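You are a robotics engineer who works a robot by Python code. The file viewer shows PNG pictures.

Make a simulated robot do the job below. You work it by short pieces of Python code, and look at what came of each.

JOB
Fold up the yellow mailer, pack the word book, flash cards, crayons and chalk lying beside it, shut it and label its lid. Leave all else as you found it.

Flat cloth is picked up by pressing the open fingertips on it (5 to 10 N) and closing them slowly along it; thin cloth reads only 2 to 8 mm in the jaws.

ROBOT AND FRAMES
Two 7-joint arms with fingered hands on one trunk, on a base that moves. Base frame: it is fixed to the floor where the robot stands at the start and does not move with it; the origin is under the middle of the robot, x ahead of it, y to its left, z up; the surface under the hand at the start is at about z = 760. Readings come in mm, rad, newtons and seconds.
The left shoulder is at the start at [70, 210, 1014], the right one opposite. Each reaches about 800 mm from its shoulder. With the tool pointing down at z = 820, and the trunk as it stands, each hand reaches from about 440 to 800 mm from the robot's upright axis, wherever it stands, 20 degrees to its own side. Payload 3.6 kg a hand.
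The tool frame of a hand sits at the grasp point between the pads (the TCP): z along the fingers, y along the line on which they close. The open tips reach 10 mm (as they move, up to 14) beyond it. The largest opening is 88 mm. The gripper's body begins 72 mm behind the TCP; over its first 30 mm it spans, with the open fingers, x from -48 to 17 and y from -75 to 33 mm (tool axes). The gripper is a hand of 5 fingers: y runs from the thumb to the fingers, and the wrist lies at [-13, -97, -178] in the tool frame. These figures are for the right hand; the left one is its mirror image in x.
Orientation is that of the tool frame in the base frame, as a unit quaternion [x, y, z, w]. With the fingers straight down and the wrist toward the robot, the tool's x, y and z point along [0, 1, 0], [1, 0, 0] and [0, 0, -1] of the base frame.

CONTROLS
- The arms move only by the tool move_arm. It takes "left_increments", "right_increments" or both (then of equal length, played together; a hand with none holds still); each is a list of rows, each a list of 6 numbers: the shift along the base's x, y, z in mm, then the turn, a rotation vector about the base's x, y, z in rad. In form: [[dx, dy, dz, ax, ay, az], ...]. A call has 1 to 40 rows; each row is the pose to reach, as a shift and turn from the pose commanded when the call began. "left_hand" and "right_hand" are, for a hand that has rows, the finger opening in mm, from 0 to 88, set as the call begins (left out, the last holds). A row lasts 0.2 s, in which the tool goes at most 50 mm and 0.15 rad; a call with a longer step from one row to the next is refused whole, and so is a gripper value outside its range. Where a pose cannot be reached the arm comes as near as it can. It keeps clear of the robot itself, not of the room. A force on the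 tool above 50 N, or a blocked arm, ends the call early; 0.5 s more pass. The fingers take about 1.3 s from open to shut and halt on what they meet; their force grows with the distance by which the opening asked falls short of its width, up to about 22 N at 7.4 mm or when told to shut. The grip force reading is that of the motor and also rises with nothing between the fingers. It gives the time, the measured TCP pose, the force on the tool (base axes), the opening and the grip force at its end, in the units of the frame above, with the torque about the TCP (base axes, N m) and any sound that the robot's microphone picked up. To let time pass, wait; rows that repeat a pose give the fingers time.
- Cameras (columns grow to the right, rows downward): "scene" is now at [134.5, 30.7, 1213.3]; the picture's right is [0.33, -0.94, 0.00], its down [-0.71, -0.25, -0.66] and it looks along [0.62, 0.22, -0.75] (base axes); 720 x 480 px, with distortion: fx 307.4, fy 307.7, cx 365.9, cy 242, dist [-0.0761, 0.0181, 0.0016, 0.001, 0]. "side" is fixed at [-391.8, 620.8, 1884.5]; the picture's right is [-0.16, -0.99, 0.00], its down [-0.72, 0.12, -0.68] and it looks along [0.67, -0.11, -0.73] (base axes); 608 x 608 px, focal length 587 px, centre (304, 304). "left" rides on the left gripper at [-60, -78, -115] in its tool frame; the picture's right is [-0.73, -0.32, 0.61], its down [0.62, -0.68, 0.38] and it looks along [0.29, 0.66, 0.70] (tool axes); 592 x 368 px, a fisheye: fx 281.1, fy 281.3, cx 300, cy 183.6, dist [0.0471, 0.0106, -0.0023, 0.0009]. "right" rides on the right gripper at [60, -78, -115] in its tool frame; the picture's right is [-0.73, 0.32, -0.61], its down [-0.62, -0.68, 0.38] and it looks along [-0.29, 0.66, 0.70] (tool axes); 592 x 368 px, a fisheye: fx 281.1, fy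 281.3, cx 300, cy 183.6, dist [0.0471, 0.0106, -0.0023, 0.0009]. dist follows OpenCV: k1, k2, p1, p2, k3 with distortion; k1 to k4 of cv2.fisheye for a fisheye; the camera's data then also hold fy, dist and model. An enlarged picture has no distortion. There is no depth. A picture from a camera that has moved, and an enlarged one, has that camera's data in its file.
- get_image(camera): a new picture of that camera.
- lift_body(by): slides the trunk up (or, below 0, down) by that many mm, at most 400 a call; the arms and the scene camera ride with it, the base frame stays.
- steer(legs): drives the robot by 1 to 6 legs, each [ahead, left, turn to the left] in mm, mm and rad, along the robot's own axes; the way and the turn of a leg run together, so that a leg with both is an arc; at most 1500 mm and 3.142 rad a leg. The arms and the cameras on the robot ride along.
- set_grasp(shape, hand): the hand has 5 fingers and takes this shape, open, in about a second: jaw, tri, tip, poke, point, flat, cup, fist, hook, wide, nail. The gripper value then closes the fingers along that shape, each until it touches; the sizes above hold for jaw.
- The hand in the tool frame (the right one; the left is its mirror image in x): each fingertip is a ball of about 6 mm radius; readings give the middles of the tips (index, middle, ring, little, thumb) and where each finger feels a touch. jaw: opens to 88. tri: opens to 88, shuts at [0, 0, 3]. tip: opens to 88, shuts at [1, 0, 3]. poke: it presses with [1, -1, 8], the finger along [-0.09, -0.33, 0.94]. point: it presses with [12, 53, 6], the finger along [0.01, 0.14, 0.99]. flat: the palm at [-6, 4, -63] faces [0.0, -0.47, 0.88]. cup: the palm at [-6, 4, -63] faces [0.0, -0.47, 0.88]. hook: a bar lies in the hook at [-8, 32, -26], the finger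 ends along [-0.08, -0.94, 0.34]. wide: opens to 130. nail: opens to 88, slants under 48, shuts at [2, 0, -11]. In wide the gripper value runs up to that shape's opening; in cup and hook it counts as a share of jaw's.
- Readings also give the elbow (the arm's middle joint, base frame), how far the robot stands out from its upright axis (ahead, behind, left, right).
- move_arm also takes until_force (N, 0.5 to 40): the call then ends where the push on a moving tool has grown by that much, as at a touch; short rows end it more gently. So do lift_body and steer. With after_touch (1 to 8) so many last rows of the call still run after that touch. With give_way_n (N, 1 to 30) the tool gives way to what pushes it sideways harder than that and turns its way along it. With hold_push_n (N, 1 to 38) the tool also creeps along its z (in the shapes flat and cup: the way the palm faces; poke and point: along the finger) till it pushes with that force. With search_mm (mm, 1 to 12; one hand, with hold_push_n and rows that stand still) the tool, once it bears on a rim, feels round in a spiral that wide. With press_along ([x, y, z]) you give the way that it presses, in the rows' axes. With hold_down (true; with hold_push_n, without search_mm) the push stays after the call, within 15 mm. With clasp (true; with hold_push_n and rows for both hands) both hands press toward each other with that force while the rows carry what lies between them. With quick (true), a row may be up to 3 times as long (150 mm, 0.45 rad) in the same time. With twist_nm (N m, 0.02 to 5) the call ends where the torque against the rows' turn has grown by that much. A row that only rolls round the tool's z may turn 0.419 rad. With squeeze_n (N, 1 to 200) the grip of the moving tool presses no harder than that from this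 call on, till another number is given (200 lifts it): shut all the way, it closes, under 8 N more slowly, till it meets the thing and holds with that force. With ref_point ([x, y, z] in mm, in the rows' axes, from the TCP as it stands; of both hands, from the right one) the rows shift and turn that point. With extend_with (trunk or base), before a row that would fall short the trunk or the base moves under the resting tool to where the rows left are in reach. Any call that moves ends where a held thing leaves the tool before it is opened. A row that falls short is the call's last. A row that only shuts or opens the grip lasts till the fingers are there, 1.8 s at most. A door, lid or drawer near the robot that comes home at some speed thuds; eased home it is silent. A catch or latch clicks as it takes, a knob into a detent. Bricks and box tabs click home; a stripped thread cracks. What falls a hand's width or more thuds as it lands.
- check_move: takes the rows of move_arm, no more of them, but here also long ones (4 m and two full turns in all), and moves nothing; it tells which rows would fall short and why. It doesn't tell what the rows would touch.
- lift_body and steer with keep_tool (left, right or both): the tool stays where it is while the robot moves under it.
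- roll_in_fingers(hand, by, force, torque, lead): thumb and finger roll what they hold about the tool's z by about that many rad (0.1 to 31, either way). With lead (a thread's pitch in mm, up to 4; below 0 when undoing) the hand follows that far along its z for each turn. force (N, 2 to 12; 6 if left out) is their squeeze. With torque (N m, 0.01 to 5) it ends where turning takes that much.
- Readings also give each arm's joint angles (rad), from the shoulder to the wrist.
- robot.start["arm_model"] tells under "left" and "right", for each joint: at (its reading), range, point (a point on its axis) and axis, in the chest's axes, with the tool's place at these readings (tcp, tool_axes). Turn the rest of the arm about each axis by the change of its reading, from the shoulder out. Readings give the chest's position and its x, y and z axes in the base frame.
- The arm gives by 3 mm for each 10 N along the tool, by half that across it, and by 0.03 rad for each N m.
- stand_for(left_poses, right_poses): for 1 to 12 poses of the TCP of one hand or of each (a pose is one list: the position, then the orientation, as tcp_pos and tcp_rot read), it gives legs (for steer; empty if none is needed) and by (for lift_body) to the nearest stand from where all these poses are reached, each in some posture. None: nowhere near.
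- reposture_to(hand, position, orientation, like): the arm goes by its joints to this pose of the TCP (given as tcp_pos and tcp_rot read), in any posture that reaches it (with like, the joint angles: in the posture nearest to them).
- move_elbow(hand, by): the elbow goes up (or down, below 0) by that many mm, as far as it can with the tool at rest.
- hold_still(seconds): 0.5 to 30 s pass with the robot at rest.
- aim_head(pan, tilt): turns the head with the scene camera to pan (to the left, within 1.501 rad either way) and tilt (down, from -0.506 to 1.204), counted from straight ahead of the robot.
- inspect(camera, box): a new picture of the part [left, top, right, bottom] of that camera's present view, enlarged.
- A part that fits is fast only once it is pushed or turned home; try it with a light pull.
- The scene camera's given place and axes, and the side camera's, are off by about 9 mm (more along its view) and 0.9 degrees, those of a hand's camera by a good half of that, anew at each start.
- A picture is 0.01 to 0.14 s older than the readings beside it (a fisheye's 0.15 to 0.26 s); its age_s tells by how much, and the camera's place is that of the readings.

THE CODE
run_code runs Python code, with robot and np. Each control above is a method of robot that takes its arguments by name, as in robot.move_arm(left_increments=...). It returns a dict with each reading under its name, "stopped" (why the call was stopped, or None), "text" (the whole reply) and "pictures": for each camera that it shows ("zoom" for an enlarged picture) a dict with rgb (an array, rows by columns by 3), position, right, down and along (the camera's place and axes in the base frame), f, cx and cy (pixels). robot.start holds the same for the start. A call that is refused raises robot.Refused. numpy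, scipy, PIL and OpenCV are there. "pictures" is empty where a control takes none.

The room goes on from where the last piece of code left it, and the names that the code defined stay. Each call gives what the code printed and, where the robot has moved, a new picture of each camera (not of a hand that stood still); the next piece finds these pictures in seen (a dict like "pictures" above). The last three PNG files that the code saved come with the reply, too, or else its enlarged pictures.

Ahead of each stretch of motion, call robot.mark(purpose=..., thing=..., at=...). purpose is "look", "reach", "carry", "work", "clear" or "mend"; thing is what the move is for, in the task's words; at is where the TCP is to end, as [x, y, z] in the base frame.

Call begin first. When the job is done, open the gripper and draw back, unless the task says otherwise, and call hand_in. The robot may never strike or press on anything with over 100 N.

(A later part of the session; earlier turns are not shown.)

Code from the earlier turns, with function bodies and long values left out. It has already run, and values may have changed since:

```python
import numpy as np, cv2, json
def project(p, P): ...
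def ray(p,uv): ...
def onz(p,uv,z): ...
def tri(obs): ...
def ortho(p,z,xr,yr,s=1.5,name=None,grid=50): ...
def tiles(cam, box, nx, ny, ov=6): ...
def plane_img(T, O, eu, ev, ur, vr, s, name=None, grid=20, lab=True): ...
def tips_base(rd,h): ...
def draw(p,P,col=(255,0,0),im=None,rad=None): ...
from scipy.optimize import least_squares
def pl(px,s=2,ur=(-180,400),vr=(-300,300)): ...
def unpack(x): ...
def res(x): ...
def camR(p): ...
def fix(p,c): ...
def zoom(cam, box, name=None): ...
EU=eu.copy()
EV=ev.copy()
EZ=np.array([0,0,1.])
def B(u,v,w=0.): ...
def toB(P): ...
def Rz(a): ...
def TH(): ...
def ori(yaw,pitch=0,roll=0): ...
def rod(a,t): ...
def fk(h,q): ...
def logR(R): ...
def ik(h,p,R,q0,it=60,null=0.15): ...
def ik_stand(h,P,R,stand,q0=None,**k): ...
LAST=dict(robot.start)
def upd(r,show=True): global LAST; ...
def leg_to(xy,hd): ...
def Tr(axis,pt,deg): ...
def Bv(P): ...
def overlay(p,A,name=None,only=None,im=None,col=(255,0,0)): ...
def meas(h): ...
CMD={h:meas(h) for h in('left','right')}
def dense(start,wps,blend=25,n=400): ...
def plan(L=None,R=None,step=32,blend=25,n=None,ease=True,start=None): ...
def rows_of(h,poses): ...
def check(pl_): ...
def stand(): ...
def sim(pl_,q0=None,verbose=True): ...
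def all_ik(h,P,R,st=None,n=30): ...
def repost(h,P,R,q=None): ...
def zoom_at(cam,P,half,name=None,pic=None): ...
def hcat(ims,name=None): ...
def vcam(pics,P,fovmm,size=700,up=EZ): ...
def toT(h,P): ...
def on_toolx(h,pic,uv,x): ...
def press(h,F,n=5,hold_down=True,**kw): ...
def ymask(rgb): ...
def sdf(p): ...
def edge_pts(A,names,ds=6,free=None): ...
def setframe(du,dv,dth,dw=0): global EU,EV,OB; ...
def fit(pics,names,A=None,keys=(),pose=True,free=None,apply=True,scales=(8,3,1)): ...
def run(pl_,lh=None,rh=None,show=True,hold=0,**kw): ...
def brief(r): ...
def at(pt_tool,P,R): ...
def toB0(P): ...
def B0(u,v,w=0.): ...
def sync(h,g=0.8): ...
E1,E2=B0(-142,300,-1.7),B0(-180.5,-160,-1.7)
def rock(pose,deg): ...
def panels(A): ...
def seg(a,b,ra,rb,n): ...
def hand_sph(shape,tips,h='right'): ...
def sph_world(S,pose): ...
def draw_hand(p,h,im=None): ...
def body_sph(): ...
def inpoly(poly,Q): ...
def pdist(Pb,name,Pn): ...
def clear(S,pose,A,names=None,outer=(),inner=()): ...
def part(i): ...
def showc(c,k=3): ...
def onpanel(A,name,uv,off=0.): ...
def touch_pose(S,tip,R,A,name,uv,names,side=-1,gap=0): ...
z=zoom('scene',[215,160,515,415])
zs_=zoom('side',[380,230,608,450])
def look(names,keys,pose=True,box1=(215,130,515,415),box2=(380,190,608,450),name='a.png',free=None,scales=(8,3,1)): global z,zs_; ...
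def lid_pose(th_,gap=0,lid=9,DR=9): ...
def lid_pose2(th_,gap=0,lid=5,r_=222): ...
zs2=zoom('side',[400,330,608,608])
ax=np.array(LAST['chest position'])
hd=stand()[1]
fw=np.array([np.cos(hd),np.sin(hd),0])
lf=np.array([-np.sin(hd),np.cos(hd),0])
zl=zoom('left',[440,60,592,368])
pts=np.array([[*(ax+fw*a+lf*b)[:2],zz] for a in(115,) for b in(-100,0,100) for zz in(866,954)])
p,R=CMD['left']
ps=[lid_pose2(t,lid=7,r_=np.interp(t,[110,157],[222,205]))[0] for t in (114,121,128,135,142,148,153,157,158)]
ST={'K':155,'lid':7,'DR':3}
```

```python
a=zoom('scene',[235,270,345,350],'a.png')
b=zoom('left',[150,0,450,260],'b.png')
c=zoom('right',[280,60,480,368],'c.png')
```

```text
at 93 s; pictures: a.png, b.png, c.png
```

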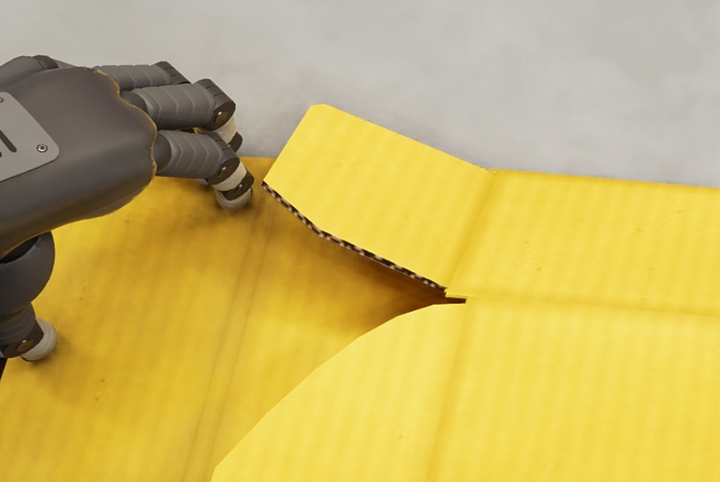

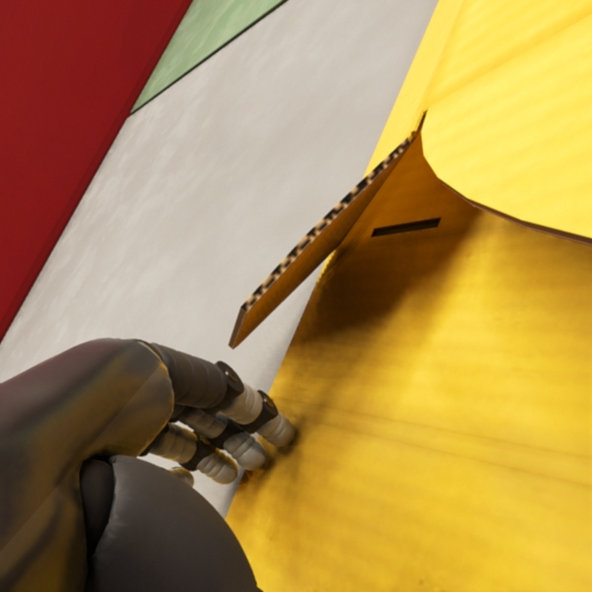

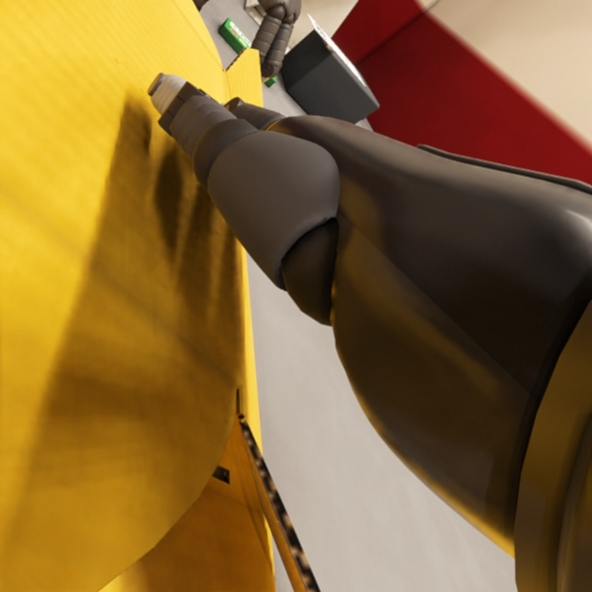

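```python
def fitpts(obs,keys,A=None,pose=False):
    """obs: (pic, pixel, panel, (u,v) flat)"""
    A=dict(ST if A is None else A); o=3 if pose else 0
    def f(x):
        a=dict(A); a.update({k:x[o+i] for i,k in enumerate(keys)}); Pn=panels(a); r=[]
        for p,px,n,uv in obs:
            M=Pn[n][1]; P=M[:3,:3]@[uv[0],uv[1],-0.85]+M[:3,3]
            if pose: P=Rz(np.radians(x[2]))@P+[x[0],x[1],0]
            r+=list(np.cross(Bv(P)-p['position'],ray(p,px)[0]))
        return np.array(r)
    s=least_squares(f,np.r_[[0.]*o,[A.get(k,0.) for k in keys]]+0.01)
    print(np.round(s.x,1).tolist(),np.linalg.norm(s.fun.reshape(-1,3),axis=1).round(1)); return s.x
x=fitpts([(a,(445,291),'K',(151.5,115.7)),(a,(263,183),'EKL',(133.5,187.2)),(a,(318,234),'EKL',(146.5,162.5)),(a,(311,105),'EKL',(83.5,187.2)),(b,(243,307),'EKL',(133.5,187.2)),(b,(233,347),'EKL',(83.5,187.2)),(z,(177,255),'DL',(217,172.7)),(z,(167,266),'DL',(217,172.7))][:6],['K','EKL'],{'K':135,'EKL':-25})
ST={'K':x[0],'EKL':x[1],'EKR':x[1],'lid':35,'DR':3}
fit([z],['DL','DR','T'],keys=['lid'],pose=False); overlay(z,ST,'b.png')
def lid_back(th_,lid): return lid_pose2(th_,lid=lid,r_=205)[0]
ps=[lid_back(t,l) for t,l in ((150,7),(140,10),(128,12),(116,12),(104,12),(92,12),(80,12),(69,12),(60,12),(53,12),(48,12))]
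robot.mark(purpose='clear',thing='back wall of the yellow mailer',at=ps[-1][0].tolist())
r=run({'right':ps})
ST={'K':65,'lid':12,'DR':3,'EKL':-10,'EKR':-10}
look(['T','DL','DR','EKR','EKL'],['K','lid','EKL','EKR','DR'],pose=False,box1=(205,150,535,440),scales=(20,8,3,1))
```

```text
[144.6, -20.3] [1.1 1.  1.4 1.9 0.3 0.2]
fit [14.89] inliers 13/113
t=96.9 stop=None
 left B[ 28.8 235.8   9.8] F[-1.   0.7 22.8] gap 63.2 gf 0.0 q[0.18, 1.25, -0.94, 2.08, 0.73, -0.48, 0.2]
 right B[ 216.4 -112.8   56.4] F[-0.2  0.5  0.8] gap 0.0 gf 0.0 q[0.57, 0.72, -0.87, 1.38, 2.11, -0.89, -1.96]
 {'left_still pressing with': 22, 'left_touch': [[-9.2, 41.6, 10.0], [6.6, 37.5, 9.0], None, None, [-1.8, -46.1, 7.4]]}
   right off target [ 2.  -0.1 -0.9] rot 0.004
fit [77.84, 11.84, -7.64, -5.59, -33.91] inliers 195/302
{'K': 77.8, 'lid': 11.8, 'DR': -33.9, 'EKL': -7.6, 'EKR': -5.6}
at 97 s; pictures: scene, right, side, b.png, a.png
```

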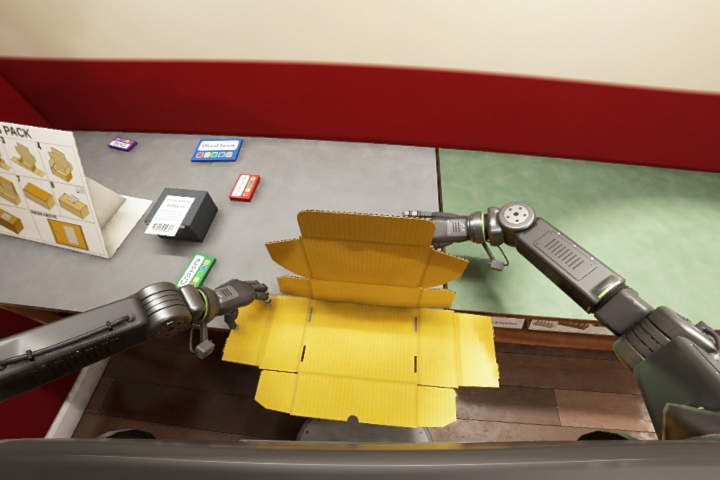

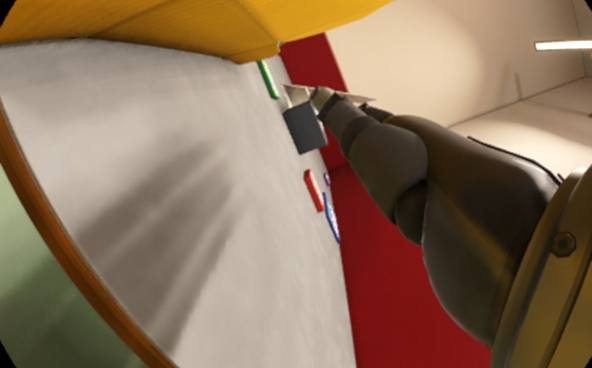

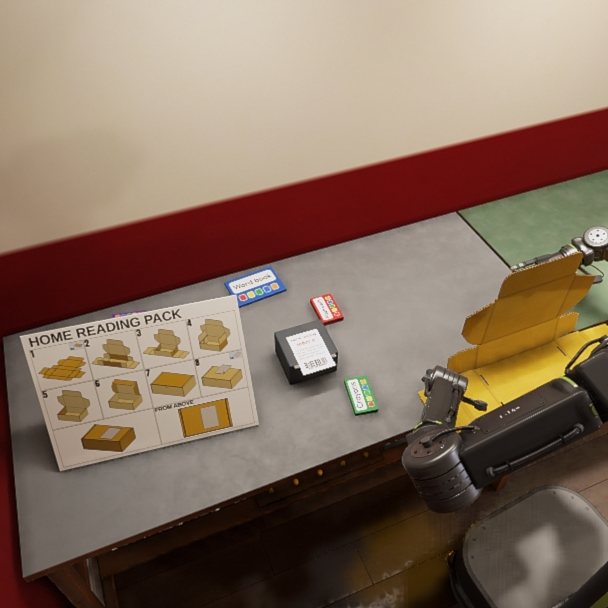

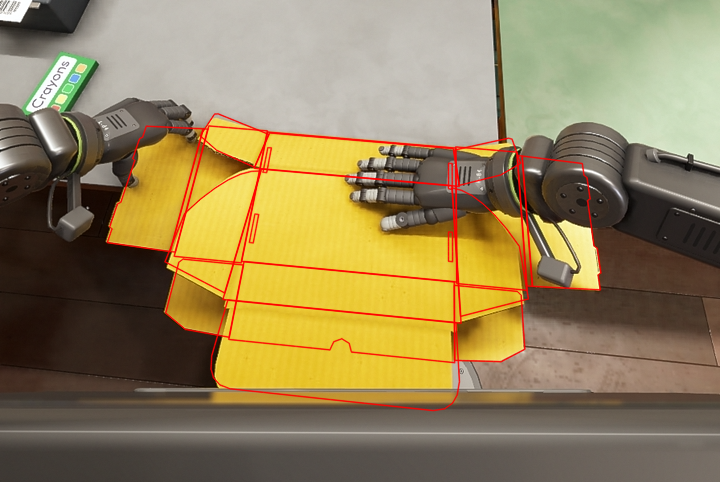

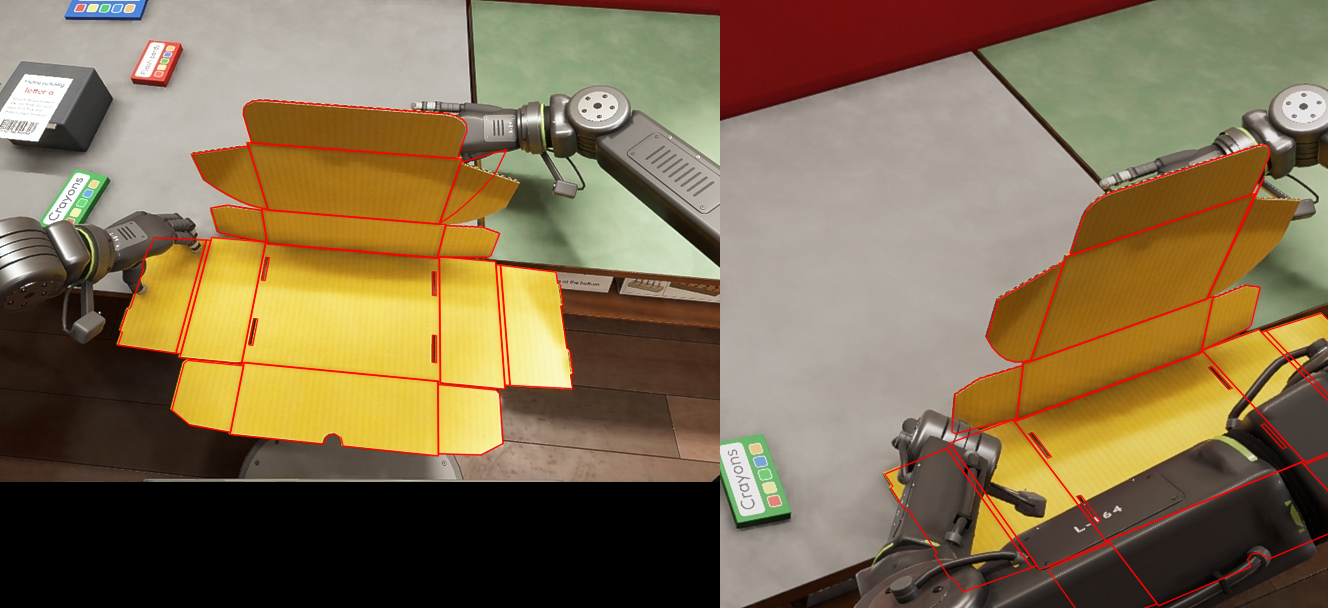

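```python
ST['DR']=10; fit([z,zs_],['DR','DL'],keys=['DR','DL'],pose=False,scales=(4,1))
sync('right',0.6)
p,R=meas('left'); CMD['left']=(p-EZ*6,R)
SF=hand_sph('flat',LAST['right_fingertips'])
robot.mark(purpose='clear',thing='yellow mailer',at=B(60,-300,70).tolist())
pl_=plan(L=[(p+EZ*30,R),(B(20,190,70),ori(-50,4))],R=[(B(205,-230,65),ori(88,20,-12)),(B(60,-310,75),ori(70,5,0))],blend=20)
print([showc(clear(SF,p_,ST),1) for p_ in pl_['right']][::2])
sim(pl_)
r=run(pl_,lh=66); sync('left'); sync('right',0.6)
robot.mark(purpose='reach',thing='front wall of the yellow mailer',at=B(-150,-30,0).tolist())
lg=leg_to(B(-402,0),TH()+0.02); print(lg)
def after_base(r):
    upd(r)
    for h in('left','right'): CMD[h]=meas(h)
after_base(robot.steer(legs=[lg]))
look(['T','DL','DR','EKR','EKL','IR','IL','F','EFR','EFL'],['K','lid'],box1=(205,110,535,400))
```

```text
fit [4.04, 1.69] inliers 86/128
['lid-thumb0 59 @(175,-105)', 'DR-thumb0 63 @(183,-150)', 'DR-thumb0 66 @(206,-167)', 'DR-thumb0 51 @(217,-173)', 'DR-index6 49 @(209,-168)', 'EKR-middle6 56 @(134,-187)']
sim left rows 11 bad [] min margin 0.27 at 10 q [0.31, 1.3, -0.97, 2.24, 0.96, -0.55, -0.03] elbow [-236.6  472.1  345. ]
sim right rows 11 bad [] min margin 0.39 at 3 q [-0.19, 1.53, -0.47, 2.02, 2.05, -0.51, -1.22] elbow [-174.8 -542.5  408.7]
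t=100.3 stop=None
 left B[ 17.9 192.7  66.5] F[0.2 0.4 0.2] gap 64.6 gf 0.0 q[0.29, 1.31, -0.97, 2.25, 0.93, -0.55, -0.01]
 right B[  58.7 -310.4   74.7] F[-0.3  0.6  0.4] gap 0.0 gf 0.0 q[0.26, 1.56, -0.94, 2.02, 2.1, -0.48, -1.26]
   left off target [-2.1  2.7 -3.5] rot 0.008
   right off target [-1.3 -0.4 -0.3] rot 0.004
[-93.55803774958738, 37.61198687651377, -0.06726244133467818]
t=102.3 stop=None
 left B[-65.3 205.1  65.7] F[0.1 0.3 0.3] gap 64.6 gf 0.1 q[0.29, 1.31, -0.97, 2.25, 0.93, -0.55, -0.01]
 right B[ -56.2 -299.6   74.2] F[-0.3  0.2  0.4] gap 0.0 gf 0.0 q[0.26, 1.56, -0.94, 2.02, 2.1, -0.48, -1.26]
fit [-0.55, 0.74, -0.22, 77.44, 12.07] inliers 346/630
{'K': 77.4, 'lid': 12.1, 'DR': 4.0, 'EKL': -7.6, 'EKR': -5.6, 'DL': 1.7}
at 102 s; pictures: scene, right, left, side, a.png
```

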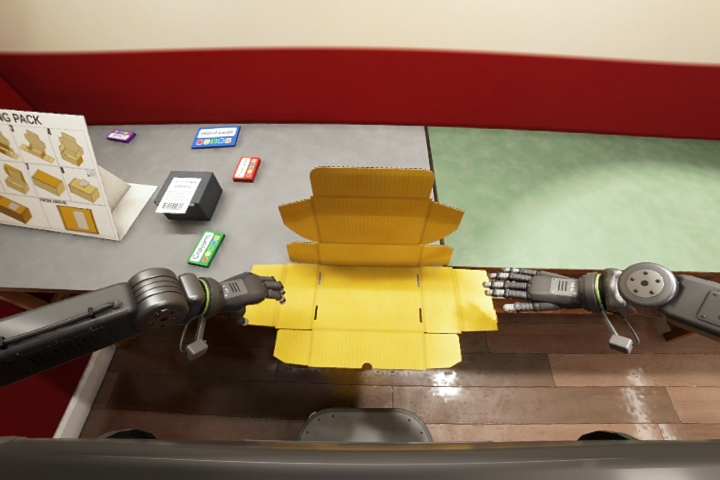

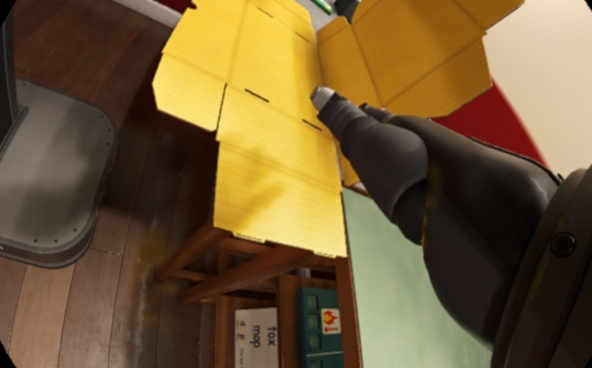

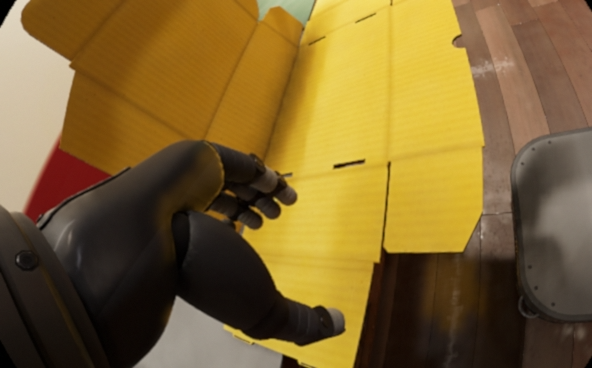

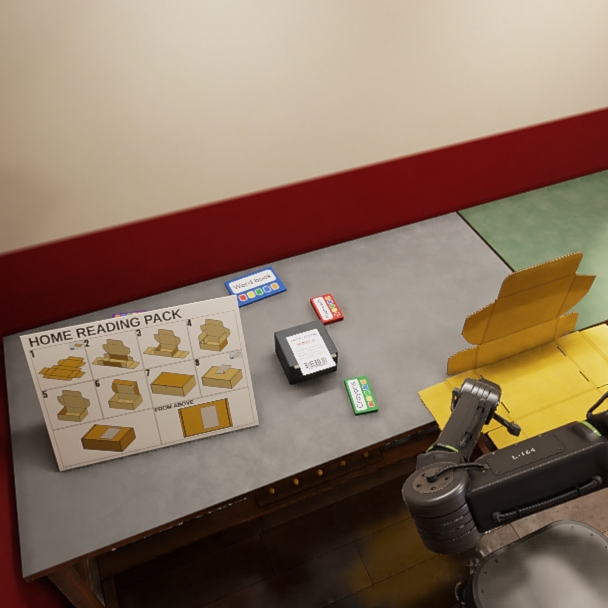

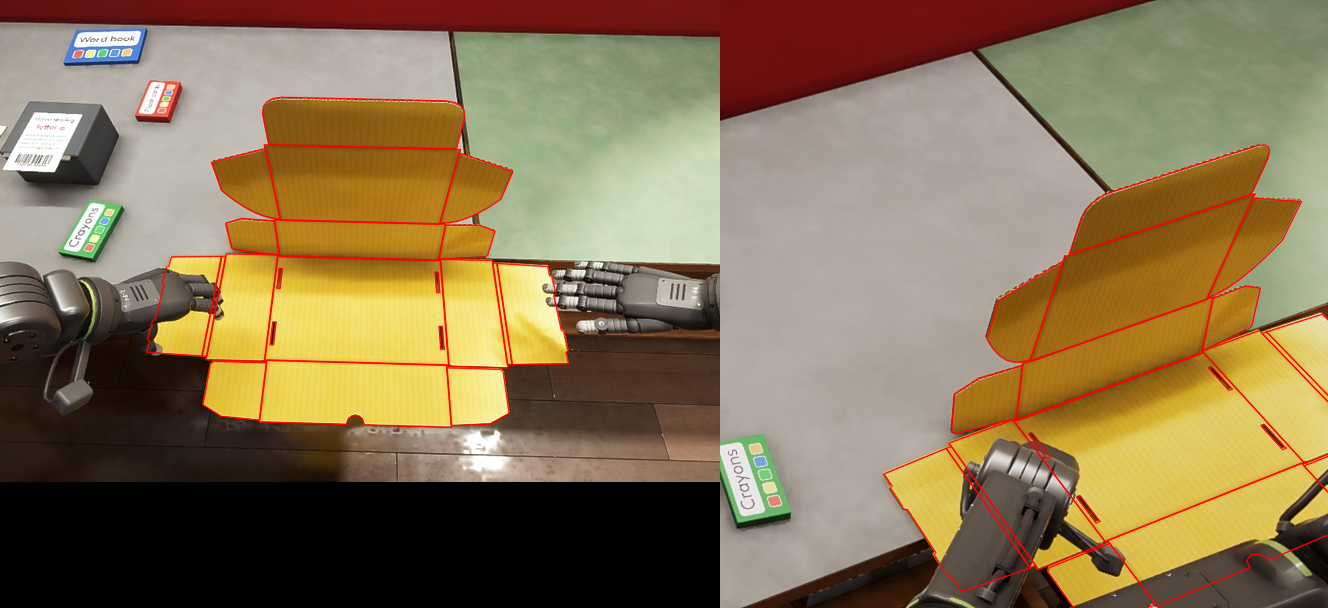

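```python
print('grey edge',toB(E1),toB(E2),'green',toB(B0(-97,-190)),toB(B0(-105,-281)),toB(B0(432,-231)))
a=zoom_at('right',B(72,-230,0),60); b=zoom_at('scene',B(72,-230,0),30); hcat([a['rgb'],b['rgb']],'a.png')
SL=hand_sph('jaw',LAST['left_fingertips'],'left'); print(LAST['left_fingertips'])
for yaw,pitch in((-50,4),(-60,4),(-70,4)):
    o=ori(yaw,pitch)
    for u in np.arange(0,80,0.5):
        c=clear(SL,(B(u,22,22),o),ST,('K','lid','T','DL','EKL'))
        if c[0][0]<0: print(yaw,u,showc(c)); break
```

```text
grey edge [ -9.  292.1  -1.7] [  -4.6 -169.5   -1.7] green [  81.3 -191.6    0. ] [  81.8 -283.     0. ] [ 611.8 -183.3    0. ]
[[-5.9, 38.7, 3.0], [10.3, 38.7, 4.3], [23.0, 39.0, -0.1], [36.1, 39.3, -12.1], [-0.8, -38.7, 1.7]]
-50 26.0 K-little6 -0 @(114,16); lid-little3 13 @(152,19); DL-palm12 61 @(180,108)
-60 28.0 K-little6 -0 @(114,7); lid-little2 11 @(152,14); DL-flange 54 @(219,108)
-70 31.0 K-little6 -0 @(113,-2); lid-little2 10 @(152,7); DL-wrist 39 @(271,132)
at 102 s; pictures: a.png
```

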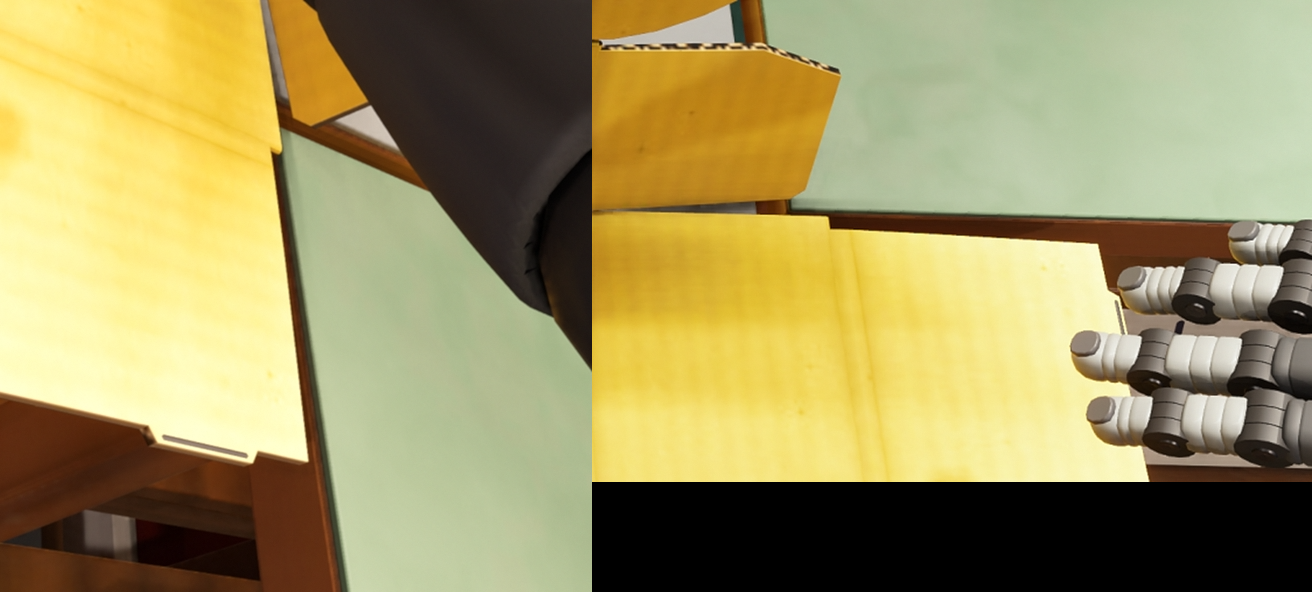

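```python
SF=hand_sph('flat',LAST['right_fingertips']); MID_F=np.array(LAST['right_fingertips'][1]); print(LAST['right_fingertips'])
RR=ori(84,14); RL=ori(-60,2)
def wing_support(w):
    return at(MID_F,B(-22,-254,w),RR)
for w in(-14,-10,-8,-6): print(w,showc(clear(SF,wing_support(w),ST,('IR',),outer=('IR',))))
robot.mark(purpose='reach',thing='back wall (left) and right wing (right) of the yellow mailer',at=B(20,22,19).tolist())
pl_=plan(L=[(B(-10,80,45),RL),(B(20,22,20),RL)],R=[at(MID_F,B(-22,-305,30),RR),at(MID_F,B(-22,-300,-20),RR),wing_support(-20)],blend=12,step=25)
print([showc(clear(SF,p_,ST),1) for p_ in pl_['right']][::2]); sim(pl_)
r=run(pl_,hold=1); sync('left',0.6); sync('right',0.6)
print(showc(clear(SF,meas('right'),ST,('IR',),outer=('IR',))),showc(clear(SL,meas('left'),ST)))
```

```text
[[9.7, 81.2, -19.8], [-8.6, 86.8, -13.5], [-28.8, 82.1, -20.0], [-47.2, 63.4, -29.6], [34.4, 48.1, -38.5]]
-14 IR-index4 -4 @(-41,-276)
-10 IR-ring5 -7 @(-5,-272)
-8 IR-ring5 -9 @(-5,-272)
-6 IR-ring5 -11 @(-5,-272)
['IR-middle6 83 @(-13,-233)', 'IR-middle6 59 @(-17,-261)', 'IR-middle6 38 @(-28,-276)', 'IR-middle6 20 @(-28,-276)', 'IR-index6 10 @(-41,-276)', 'IR-index4 1 @(-41,-276)']
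sim left rows 11 bad [] min margin 0.28 at 0 q [0.6, 0.59, -1.18, 1.82, 0.77, -0.86, 0.01] elbow [-181.6  360.1  223.8]
sim right rows 11 bad [] min margin 0.20 at 7 q [0.07, 0.99, -0.55, 1.26, 2.09, -1.12, -1.94] elbow [-282.7 -459.2  259.5]
t=105.6 stop=None
 left B[22.4 21.4 20.5] F[ 0.  -0.2  0.1] gap 64.6 gf 0.0 q[0.54, 0.56, -1.09, 1.83, 0.75, -0.91, -0.03]
 right B[ -38.9 -333.6  -54.8] F[-0.1 -0.4  0.1] gap 0.0 gf 0.0 q[0.28, 1.1, -0.95, 1.27, 2.36, -0.99, -2.05]
 {'right_touch': [[10.0, 69.5, -40.7], None, None, None, None]}
   left off target [ 2.4 -0.6  0.5] rot 0.007
   right off target [ 0.1 -0.  -0.7] rot 0.005
IR-index4 1 @(-41,-276) K-little6 4 @(110,6); floor-thumb0 11 @(2,54); lid-little2 16 @(152,13)
at 106 s; pictures: scene, right, left, side
```

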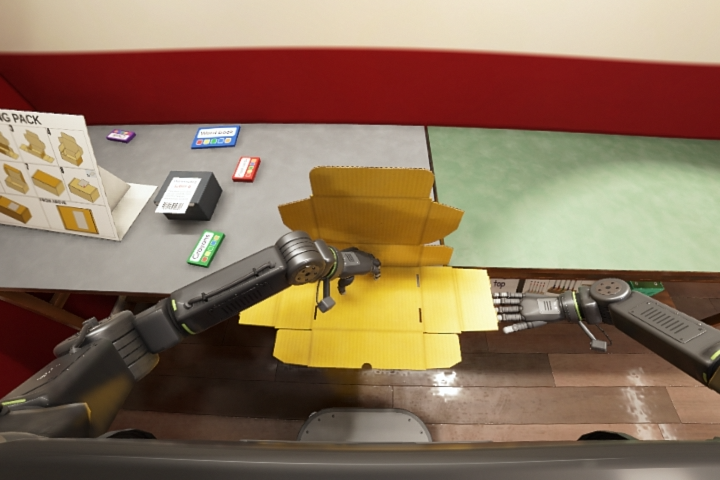

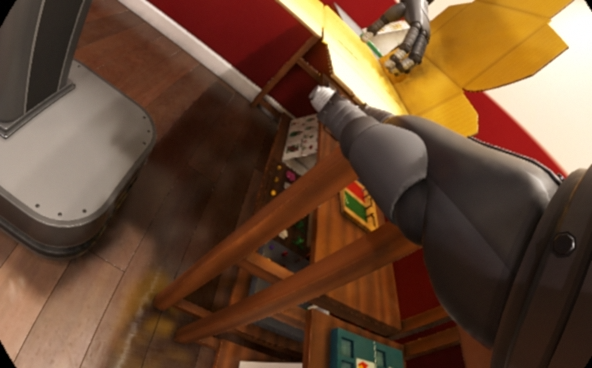

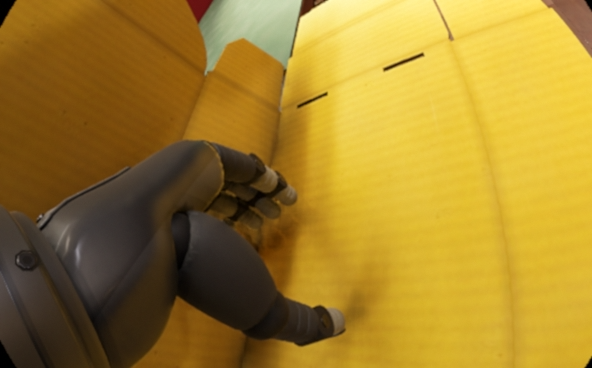

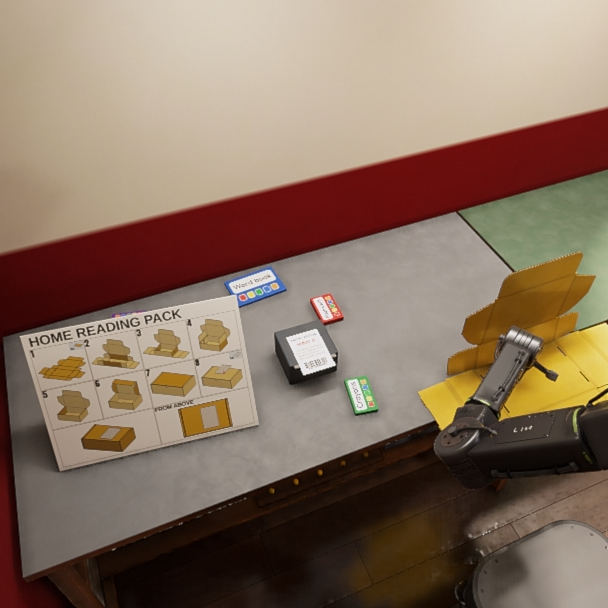

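```python
pl0,Rl0=CMD['left']; pr0,Rr0=CMD['right']
robot.mark(purpose='mend',thing='slide the yellow mailer back onto the table',at=(pl0+EU*49).tolist())
ds=[(2,0,2),(5,1,3.5),(10,5,3.5),(17,12,3.5),(26,21,3.5),(35,30,3.5),(43,38,3.5),(48,42,3),(50,44,2)]
pl_={'left':[(pl0+EU*a,Rl0) for a,b,c in ds],'right':[(pr0+EU*b+EZ*c,Rr0) for a,b,c in ds]}
r=run(pl_)
setframe(43,0,0)
look(['T','DL','DR','EKR','EKL','IR','IL','F','EFR','EFL'],['K','lid'],box1=(205,110,535,400))
print('grey edge',toB(E1),toB(E2),'green',toB(B0(-97,-190)),'robot',toB(np.array(LAST['chest position'])))
```

```text
t=107.9 stop=None
 left B[71.4 22.2 18.2] F[-0.7  0.6 -0.8] gap 64.6 gf 0.1 q[0.63, 0.49, -1.08, 1.64, 0.88, -0.88, -0.16]
 right B[   5.2 -331.5  -53.1] F[-0.  -0.1 -0.6] gap 0.0 gf 0.1 q[0.41, 0.99, -0.95, 1.1, 2.28, -1.09, -2.0]
 {'left_touch': [None, None, None, [39.4, 42.8, -8.9], None]}
   left off target [-0.1  0.5 -2.1] rot 0.001
   right off target [ 0.2  2.1 -0.6] rot 0.003
fit [-5.52, 0.43, 2.35, 62.2, 10.36] inliers 289/630
{'K': 62.2, 'lid': 10.4, 'DR': 4.0, 'EKL': -7.6, 'EKR': -5.6, 'DL': 1.7}
grey edge [-34.5 293.3  -1.7] [ -49.1 -168.1   -1.7] green [  35.9 -193.7    0. ] robot [-438.5   13.7  438.7]
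at 108 s; pictures: scene, right, left, side, a.png
```

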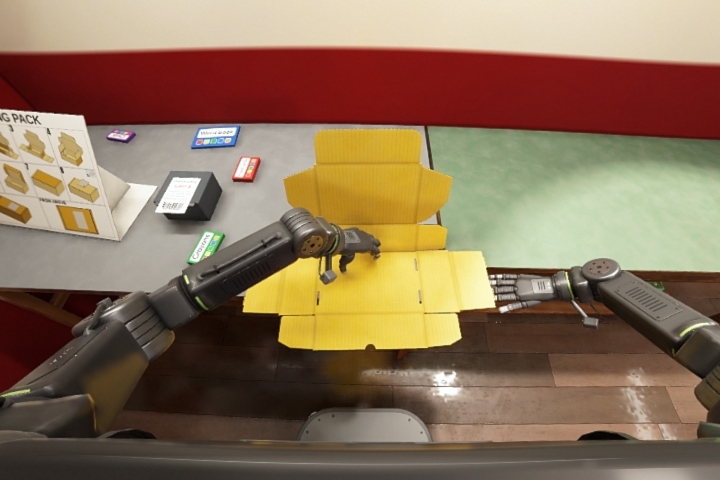

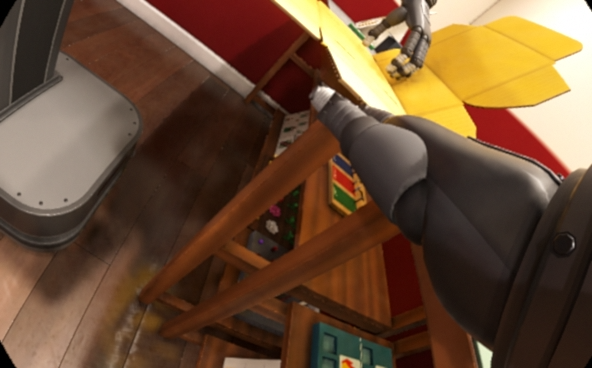

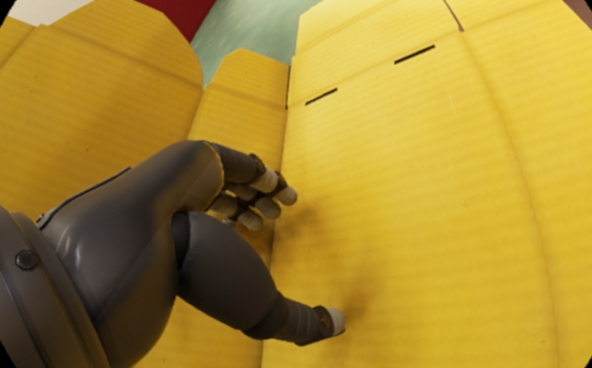

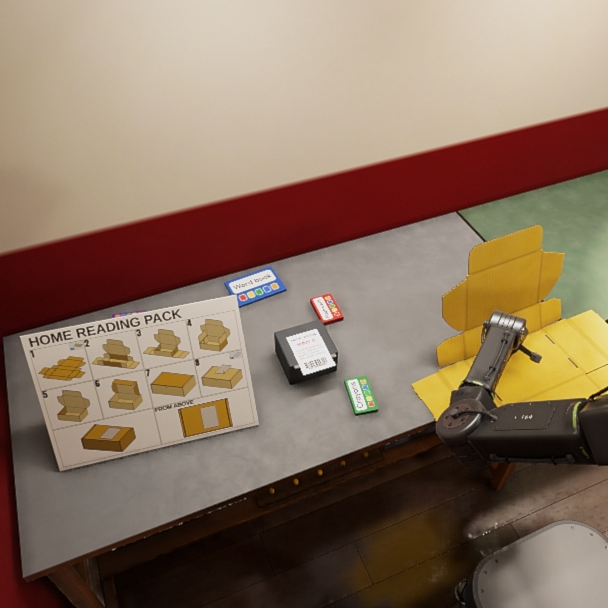

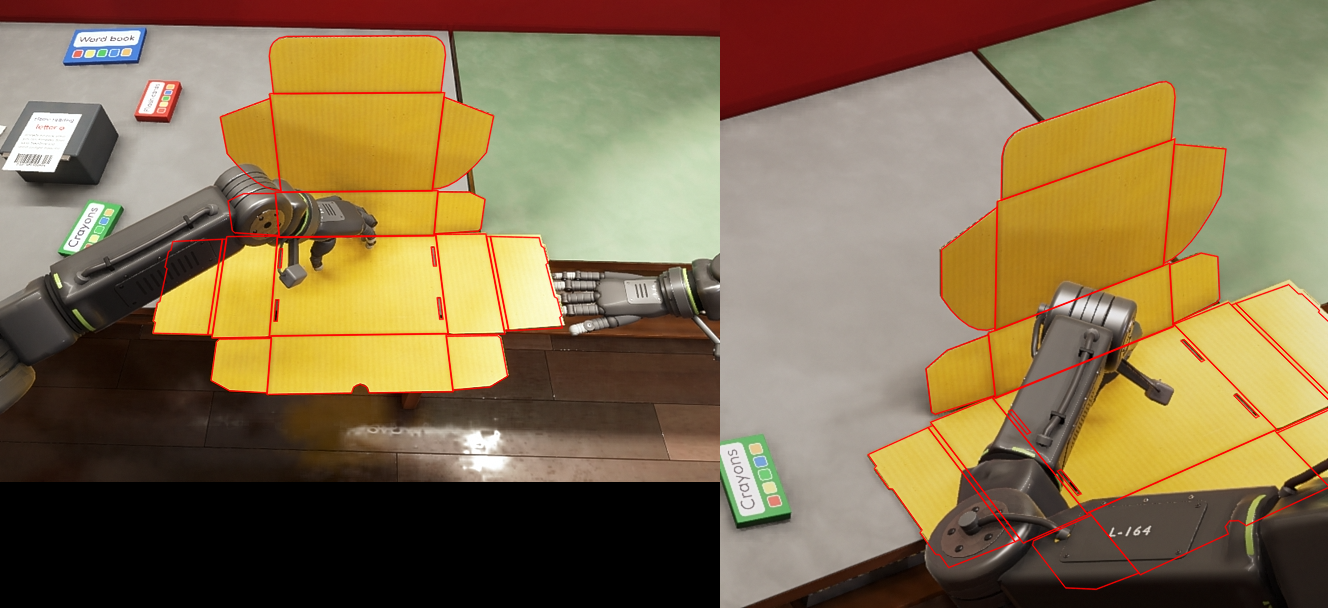

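```python
ST['K']=76
FP=('F','EFR','EFL')
def front_pose(th_,gap=0):
    A={'F':th_}
    X=[0,30,60,90,135]
    o=ori(np.interp(th_,X,[42,38,36,36,36]),np.interp(th_,X,[0,3,0,-8,-14]),np.interp(th_,X,[0,0,0,0,0]))
    return touch_pose(SF,MID_F,o,A,'F',(np.interp(th_,X,[-134,-136,-138,-138,-138]),-32),FP,gap=gap)
q=np.array(LAST['right_joint angles'])
RLh=ori(-86,0.5); Lh=(B(8,45,10),RLh)
def hh(S1,p1,S2,p2):
    a=sph_world(S1,p1); b=sph_world(S2,p2); d=np.linalg.norm(a[:,None]-b[None],axis=-1)-S1[:,3:4]-S2[:,3][None]; i,j=np.unravel_index(d.argmin(),d.shape); return '%.0f %s/%s'%(d.min(),part(i),part(j))
for th_ in (0,10,20,30,45,60,75,90,105,120,135):
    ps,c=front_pose(th_)
    q,ep,er,mg,pts=ik_stand('right',*ps,stand(),q,it=60,null=0.05)
    print(th_,toB(ps[0]),showc(c,2),'| hands',hh(SF,ps,SL,Lh),'| left',showc(clear(SL,Lh,{'F':th_,'K':78,'lid':12},('F','K','lid','DL','EFL')),2),'| ik',round(ep,1),round(mg,2),np.round(q,1).tolist())
```

```text
0 [-204.3  -83.7  -63. ] F-little1 0 @(-152,-92); EFR-palm10 14 @(-150,-116) | hands 137 ring6/index6 | left K-little6 27 @(93,8); DL-wrist 29 @(266,144) | ik 0.0 0.05 [0.7, 0.8, -2.0, 2.1, 2.8, 0.9, -1.8]
10 [-211.4  -81.9  -41.8] F-little3 0 @(-152,-86); EFR-little2 21 @(-150,-116) | hands 137 ring6/index6 | left K-little6 27 @(93,8); DL-wrist 29 @(266,144) | ik 0.0 0.06 [0.6, 0.9, -1.9, 2.2, 2.8, 0.9, -1.8]
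20 [-213.9  -80.   -24.4] F-little4 0 @(-151,-83); EFR-little3 24 @(-150,-116) | hands 137 ring6/index5 | left K-little6 27 @(93,8); DL-wrist 29 @(266,144) | ik 0.0 0.07 [0.6, 0.9, -1.9, 2.3, 2.8, 1.0, -1.9]
30 [-212.7  -78.2   -9.2] F-little5 0 @(-148,-80); EFR-little3 26 @(-150,-116) | hands 134 ring6/index4 | left K-little6 27 @(93,8); DL-wrist 29 @(266,144) | ik 0.0 0.08 [0.6, 0.9, -1.9, 2.3, 2.8, 1.0, -1.9]
45 [-208.3  -77.1   11.4] F-little6 0 @(-145,-77); EFR-little4 29 @(-150,-116) | hands 128 ring6/index3 | left K-little6 27 @(93,8); DL-wrist 29 @(266,144) | ik 0.1 0.0 [0.8, 0.9, -2.0, 2.4, 2.9, 1.1, -1.8]
60 [-198.5  -76.1   29.8] F-little6 0 @(-150,-77); EFR-little5 31 @(-150,-116) | hands 119 ring6/index3 | left K-little6 27 @(93,8); DL-wrist 29 @(266,144) | ik 48.8 0.0 [1.4, 0.5, -2.6, 2.4, 2.9, 1.3, -1.1]
75 [-184.8  -76.5   46.8] F-ring6 0 @(-142,-51); EFR-little6 34 @(-150,-116) | hands 107 middle6/index2 | left K-little6 27 @(93,8); DL-wrist 29 @(266,144) | ik 80.4 0.0 [1.6, 0.5, -2.6, 2.5, 2.9, 1.2, -1.0]
90 [-168.6  -76.7   59.5] F-ring6 0 @(-145,-51); EFR-little6 35 @(-150,-116) | hands 92 middle6/index2 | left K-little6 27 @(93,8); DL-wrist 29 @(266,144) | ik 86.8 0.0 [1.7, 0.5, -2.6, 2.5, 2.9, 1.1, -1.0]
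105 [-150.2  -76.7   64.1] F-ring6 0 @(-147,-50); EFR-little6 37 @(-150,-116) | hands 75 middle6/index2 | left K-little6 27 @(93,8); DL-wrist 29 @(266,144) | ik 82.2 0.0 [1.7, 0.5, -2.6, 2.4, 2.9, 1.0, -1.0]
120 [-131.7  -76.6   63.1] F-ring6 0 @(-149,-50); EFR-little6 38 @(-150,-116) | hands 59 middle6/index2 | left K-little6 27 @(93,8); DL-wrist 29 @(266,144) | ik 11.2 0.0 [1.5, 0.8, -2.6, 2.4, 2.9, 0.8, -1.2]
135 [-114.9  -76.5   56.7] F-ring6 0 @(-150,-50); EFR-little6 39 @(-150,-116) | hands 44 middle6/index3 | left F-thumb5 18 @(-152,81); K-little6 27 @(93,8) | ik 47.0 0.0 [1.4, 0.7, -2.6, 2.3, 2.9, 0.9, -1.3]
at 108 s; pictures: none, as the robot has not moved
```

```python
RING_F=np.array(LAST['right_fingertips'][2])
def front_pose(th_,gap=0):
    A={'F':th_}
    X=[0,30,60,90,135]
    o=ori(np.interp(th_,X,[36,34,34,36,38]),np.interp(th_,X,[0,0,-4,-10,-16]),np.interp(th_,X,[14,14,12,8,4]))
    return touch_pose(SF,RING_F,o,A,'F',(np.interp(th_,X,[-133,-136,-138,-138,-138]),-40),FP,gap=gap)
p0f=front_pose(0,gap=4)[0]; pr0,Rr0=CMD['right']
pre=(p0f[0]-EU*32-EV*12+EZ*4,p0f[1])
pl_=plan(R=[(pr0-EV*25-EZ*4-EU*25,Rr0),(B(-150,-320,-35),ori(68,4,5)),(B(-235,-200,-45),ori(48,0,12)),pre,p0f],L=[(B(10,35,26),ori(-68,1)),(B(8,45,22),RLh),(B(8,45,14),RLh)],blend=20,step=28)
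print([showc(clear(SF,p_,ST),1) for p_ in pl_['right']][::2])
q=np.array(LAST['right_joint angles'])
for p_ in pl_['right']:
    q,ep,er,mg,pts=ik_stand('right',*p_,stand(),q,it=25,null=0.05); print(np.round(q,1).tolist(),round(ep),end=' | ')
print()
for th_ in (0,10,20,30,45,60,75,90,105,120,135):
    ps,c=front_pose(th_)
    q,ep,er,mg,pts=ik_stand('right',*ps,stand(),q,it=60,null=0.05)
    print(th_,toB(ps[0]),showc(c,2),'| hands',hh(SF,ps,SL,Lh),'| ik',round(ep,1),round(mg,2),np.round(q,1).tolist())
check({'right':pl_['right']+[front_pose(t)[0] for t in (15,30,45,60,75,90,105,120,135)]});
```

```text
['IR-index5 3 @(-53,-275)', 'IR-ring6 9 @(-42,-276)', 'IR-ring5 5 @(-71,-272)', 'IR-little6 19 @(-71,-260)', 'EFR-middle5 16 @(-134,-187)', 'EFR-ring5 20 @(-144,-167)', 'EFR-little5 19 @(-147,-154)', 'F-little5 21 @(-152,-109)', 'F-little4 16 @(-152,-82)', 'F-little2 4 @(-152,-81)']
[0.3, 1.0, -0.8, 1.1, 2.2, -1.1, -2.0] 0 | [0.3, 1.0, -0.7, 1.1, 2.2, -1.1, -2.0] 0 | [0.1, 1.0, -0.7, 1.2, 2.2, -1.1, -1.9] 0 | [-0.0, 1.1, -0.6, 1.4, 2.1, -0.9, -1.8] 0 | [-0.2, 1.2, -0.5, 1.6, 2.1, -0.8, -1.6] 0 | [-0.3, 1.2, -0.5, 1.7, 2.0, -0.7, -1.5] 0 | [-0.3, 1.3, -0.5, 1.8, 1.9, -0.6, -1.4] 0 | [-0.3, 1.3, -0.6, 1.9, 1.8, -0.4, -1.2] 0 | [-0.3, 1.3, -0.7, 2.0, 1.7, -0.3, -1.0] 0 | [-0.3, 1.3, -0.8, 2.0, 1.3, -0.3, -0.6] 0 | [-0.4, 1.2, -0.7, 2.1, 1.0, -0.3, -0.2] 0 | [-0.5, 1.1, -0.6, 2.1, 0.7, -0.4, -0.0] 0 | [-0.5, 1.0, -0.6, 2.2, 0.6, -0.5, 0.1] 0 | [-0.5, 0.9, -0.6, 2.2, 0.5, -0.5, 0.2] 0 | [-0.5, 0.8, -0.6, 2.2, 0.3, -0.6, 0.2] 0 | [-0.5, 0.8, -0.7, 2.2, 0.2, -0.6, 0.3] 0 | [-0.5, 0.7, -0.7, 2.2, 0.2, -0.7, 0.3] 0 | [-0.4, 0.7, -0.7, 2.2, 0.2, -0.7, 0.3] 0 | [-0.4, 0.7, -0.7, 2.1, 0.2, -0.7, 0.4] 0 | 
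0 [-218.7  -61.7  -42.5] F-little3 0 @(-152,-78); EFR-palm10 25 @(-150,-116) | hands 138 ring6/index6 | ik 0.0 0.35 [-0.3, 0.7, -0.8, 2.2, 0.2, -0.7, 0.4]
10 [-222.7  -60.7  -23.9] F-little4 0 @(-152,-74); EFR-little2 30 @(-150,-116) | hands 138 ring6/index6 | ik 0.0 0.27 [-0.3, 0.8, -0.8, 2.2, 0.2, -0.8, 0.5]
20 [-223.2  -59.7   -8.6] F-little4 0 @(-152,-74); EFR-little2 33 @(-150,-116) | hands 137 ring6/index5 | ik 0.0 0.22 [-0.3, 0.8, -0.9, 2.3, 0.1, -0.8, 0.6]
30 [-220.1  -58.7    6.8] F-little5 0 @(-150,-70); EFR-little3 34 @(-150,-116) | hands 132 ring6/index4 | ik 0.0 0.16 [-0.2, 0.8, -0.9, 2.3, 0.1, -0.9, 0.6]
45 [-211.8  -59.8   25.8] F-little5 0 @(-152,-70); EFR-little3 36 @(-150,-116) | hands 124 ring6/index3 | ik 0.0 0.11 [-0.1, 0.9, -0.9, 2.4, 0.2, -1.0, 0.7]
60 [-200.2  -60.8   40.9] F-little6 0 @(-146,-67); EFR-little4 38 @(-150,-116) | hands 114 ring6/index2 | ik 0.0 0.08 [0.0, 0.9, -1.0, 2.4, 0.2, -1.1, 0.7]
75 [-185.3  -63.5   52.1] F-ring6 0 @(-138,-40); EFR-little4 40 @(-150,-116) | hands 101 ring6/index2 | ik 0.0 0.07 [0.3, 0.9, -1.2, 2.4, 0.3, -1.2, 0.8]
90 [-169.1  -65.9   59.4] F-ring6 0 @(-138,-40); EFR-little5 42 @(-150,-116) | hands 87 ring6/index2 | ik 0.0 0.1 [0.6, 0.9, -1.4, 2.4, 0.4, -1.2, 0.9]
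105 [-152.5  -67.3   61.4] F-ring6 0 @(-138,-40); EFR-little5 44 @(-150,-116) | hands 73 ring6/index2 | ik 0.0 0.14 [0.8, 0.9, -1.6, 2.4, 0.5, -1.1, 1.0]
120 [-136.5  -68.5   59.2] F-ring6 0 @(-138,-40); EFR-little6 45 @(-148,-116) | hands 59 middle6/index2 | ik 0.0 0.2 [1.0, 0.8, -1.7, 2.3, 0.6, -1.1, 1.0]
135 [-122.1  -69.5   53.2] F-ring6 0 @(-138,-40); EFR-little6 47 @(-147,-116) | hands 46 middle6/index3 | ik 0.0 0.26 [1.1, 0.8, -1.8, 2.3, 0.7, -1.1, 1.0]
check: every row is in reach
right fingertips at the last pose, as now bent (base frame): [[310.0, -60.0, 814.0], [328.0, -67.0, 804.0], [342.0, -81.0, 811.0], [349.0, -105.0, 824.0], [277.0, -68.0, 842.0]]
at 108 s; pictures: scene, side
```

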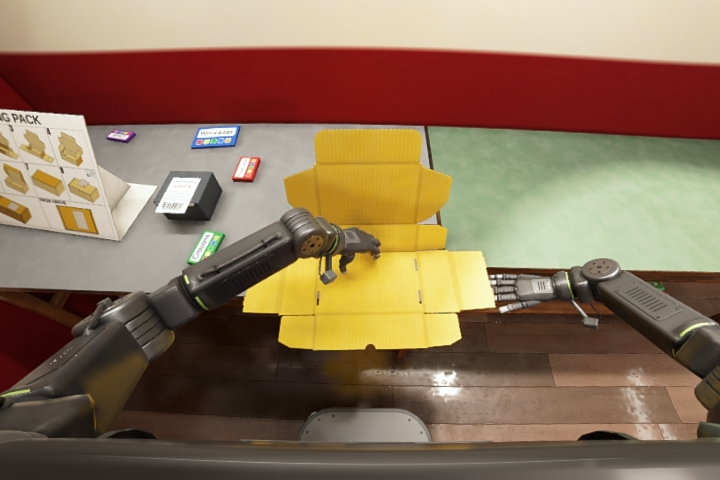

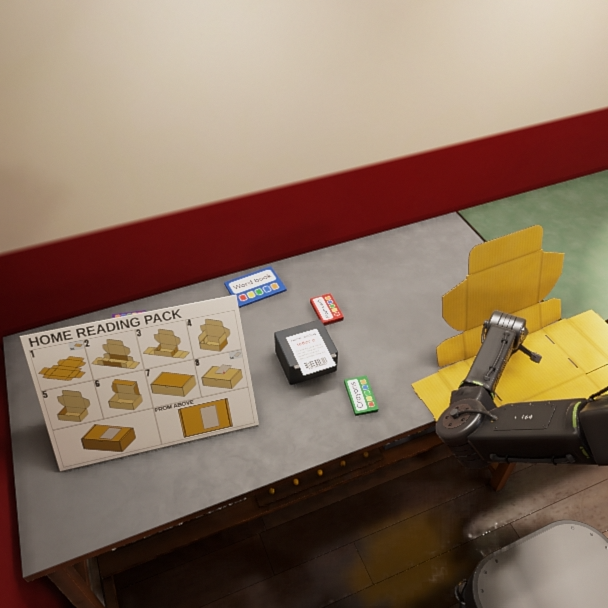

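```python
Lh=(B(6,32,10),RLh)
p0f=front_pose(0,gap=5)[0]; pre=(p0f[0]-EU*36-EV*14+EZ*4,p0f[1])
robot.mark(purpose='reach',thing='floor (left) and front wall (right) of the yellow mailer',at=p0f[0].tolist())
pl_=plan(R=[(pr0-EV*38-EZ*6-EU*20,Rr0),(B(-160,-335,-40),ori(68,4,5)),(B(-245,-205,-48),ori(48,0,12)),pre,p0f],L=[(B(10,30,26),ori(-68,1)),(B(6,32,22),RLh),(B(6,32,14),RLh)],blend=20,step=30)
print([showc(clear(SF,p_,ST),1) for p_ in pl_['right']][::2]); print(hh(SF,front_pose(135)[0],SL,Lh))
r=run(pl_); sync('left',0.6); sync('right',0.6)
robot.mark(purpose='work',thing='hold down the floor of the yellow mailer',at=Lh[0].tolist())
r=press('left',22,n=6)
look(['T','DL','DR','EKR','EKL','IR','IL','F','EFR','EFL'],['K','lid'],box1=(205,110,535,400))
```

```text
['IR-index5 4 @(-51,-276)', 'IR-index6 18 @(-70,-273)', 'IR-ring6 13 @(-70,-273)', 'IR-little6 27 @(-70,-273)', 'EFR-middle6 28 @(-134,-187)', 'EFR-ring5 29 @(-142,-172)', 'EFR-little5 26 @(-147,-160)', 'F-little5 26 @(-152,-112)', 'F-little4 19 @(-152,-83)', 'F-little2 5 @(-152,-81)']
39 ring6/index3
t=112.4 stop=None
 left B[ 4.7 32.2 13. ] F[-0.5  0.5  0.2] gap 64.2 gf 0.1 q[0.7, 0.53, -1.15, 1.59, 1.25, -0.96, -0.7]
 right B[-218.3  -60.7  -47.7] F[-0.2  0.5 -0.4] gap 0.0 gf 0.0 q[-0.34, 0.72, -0.77, 2.15, 0.24, -0.71, 0.37]
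   left off target [-1.3  0.2 -1. ] rot 0.004
   right off target [0.3 1.  3.2] rot 0.005
t=114.2 stop=None
 left B[ 5.7 30.2 10.1] F[-0.6  0.5 21.7] gap 66.1 gf 0.0 q[0.7, 0.52, -1.15, 1.57, 1.25, -0.94, -0.72]
 right B[-219.3  -60.9  -48.4] F[ 0.2 -0.2 -0.6] gap 0.0 gf 0.1 q[-0.34, 0.72, -0.77, 2.15, 0.24, -0.71, 0.37]
 {'left_mean force': [0.58, -0.15, 17.16], 'left_still pressing with': 22, 'left_touch': [None, [7.0, 37.5, 10.1], None, None, [-3.1, -45.4, 9.1]], 'right_mean force': [0.05, -0.12, 0.06]}
fit [1.31, -0.42, 0.06, 62.57, 10.11] inliers 292/630
{'K': 62.6, 'lid': 10.1, 'DR': 4.0, 'EKL': -7.6, 'EKR': -5.6, 'DL': 1.7}
at 114 s; pictures: scene, right, left, side, a.png
```

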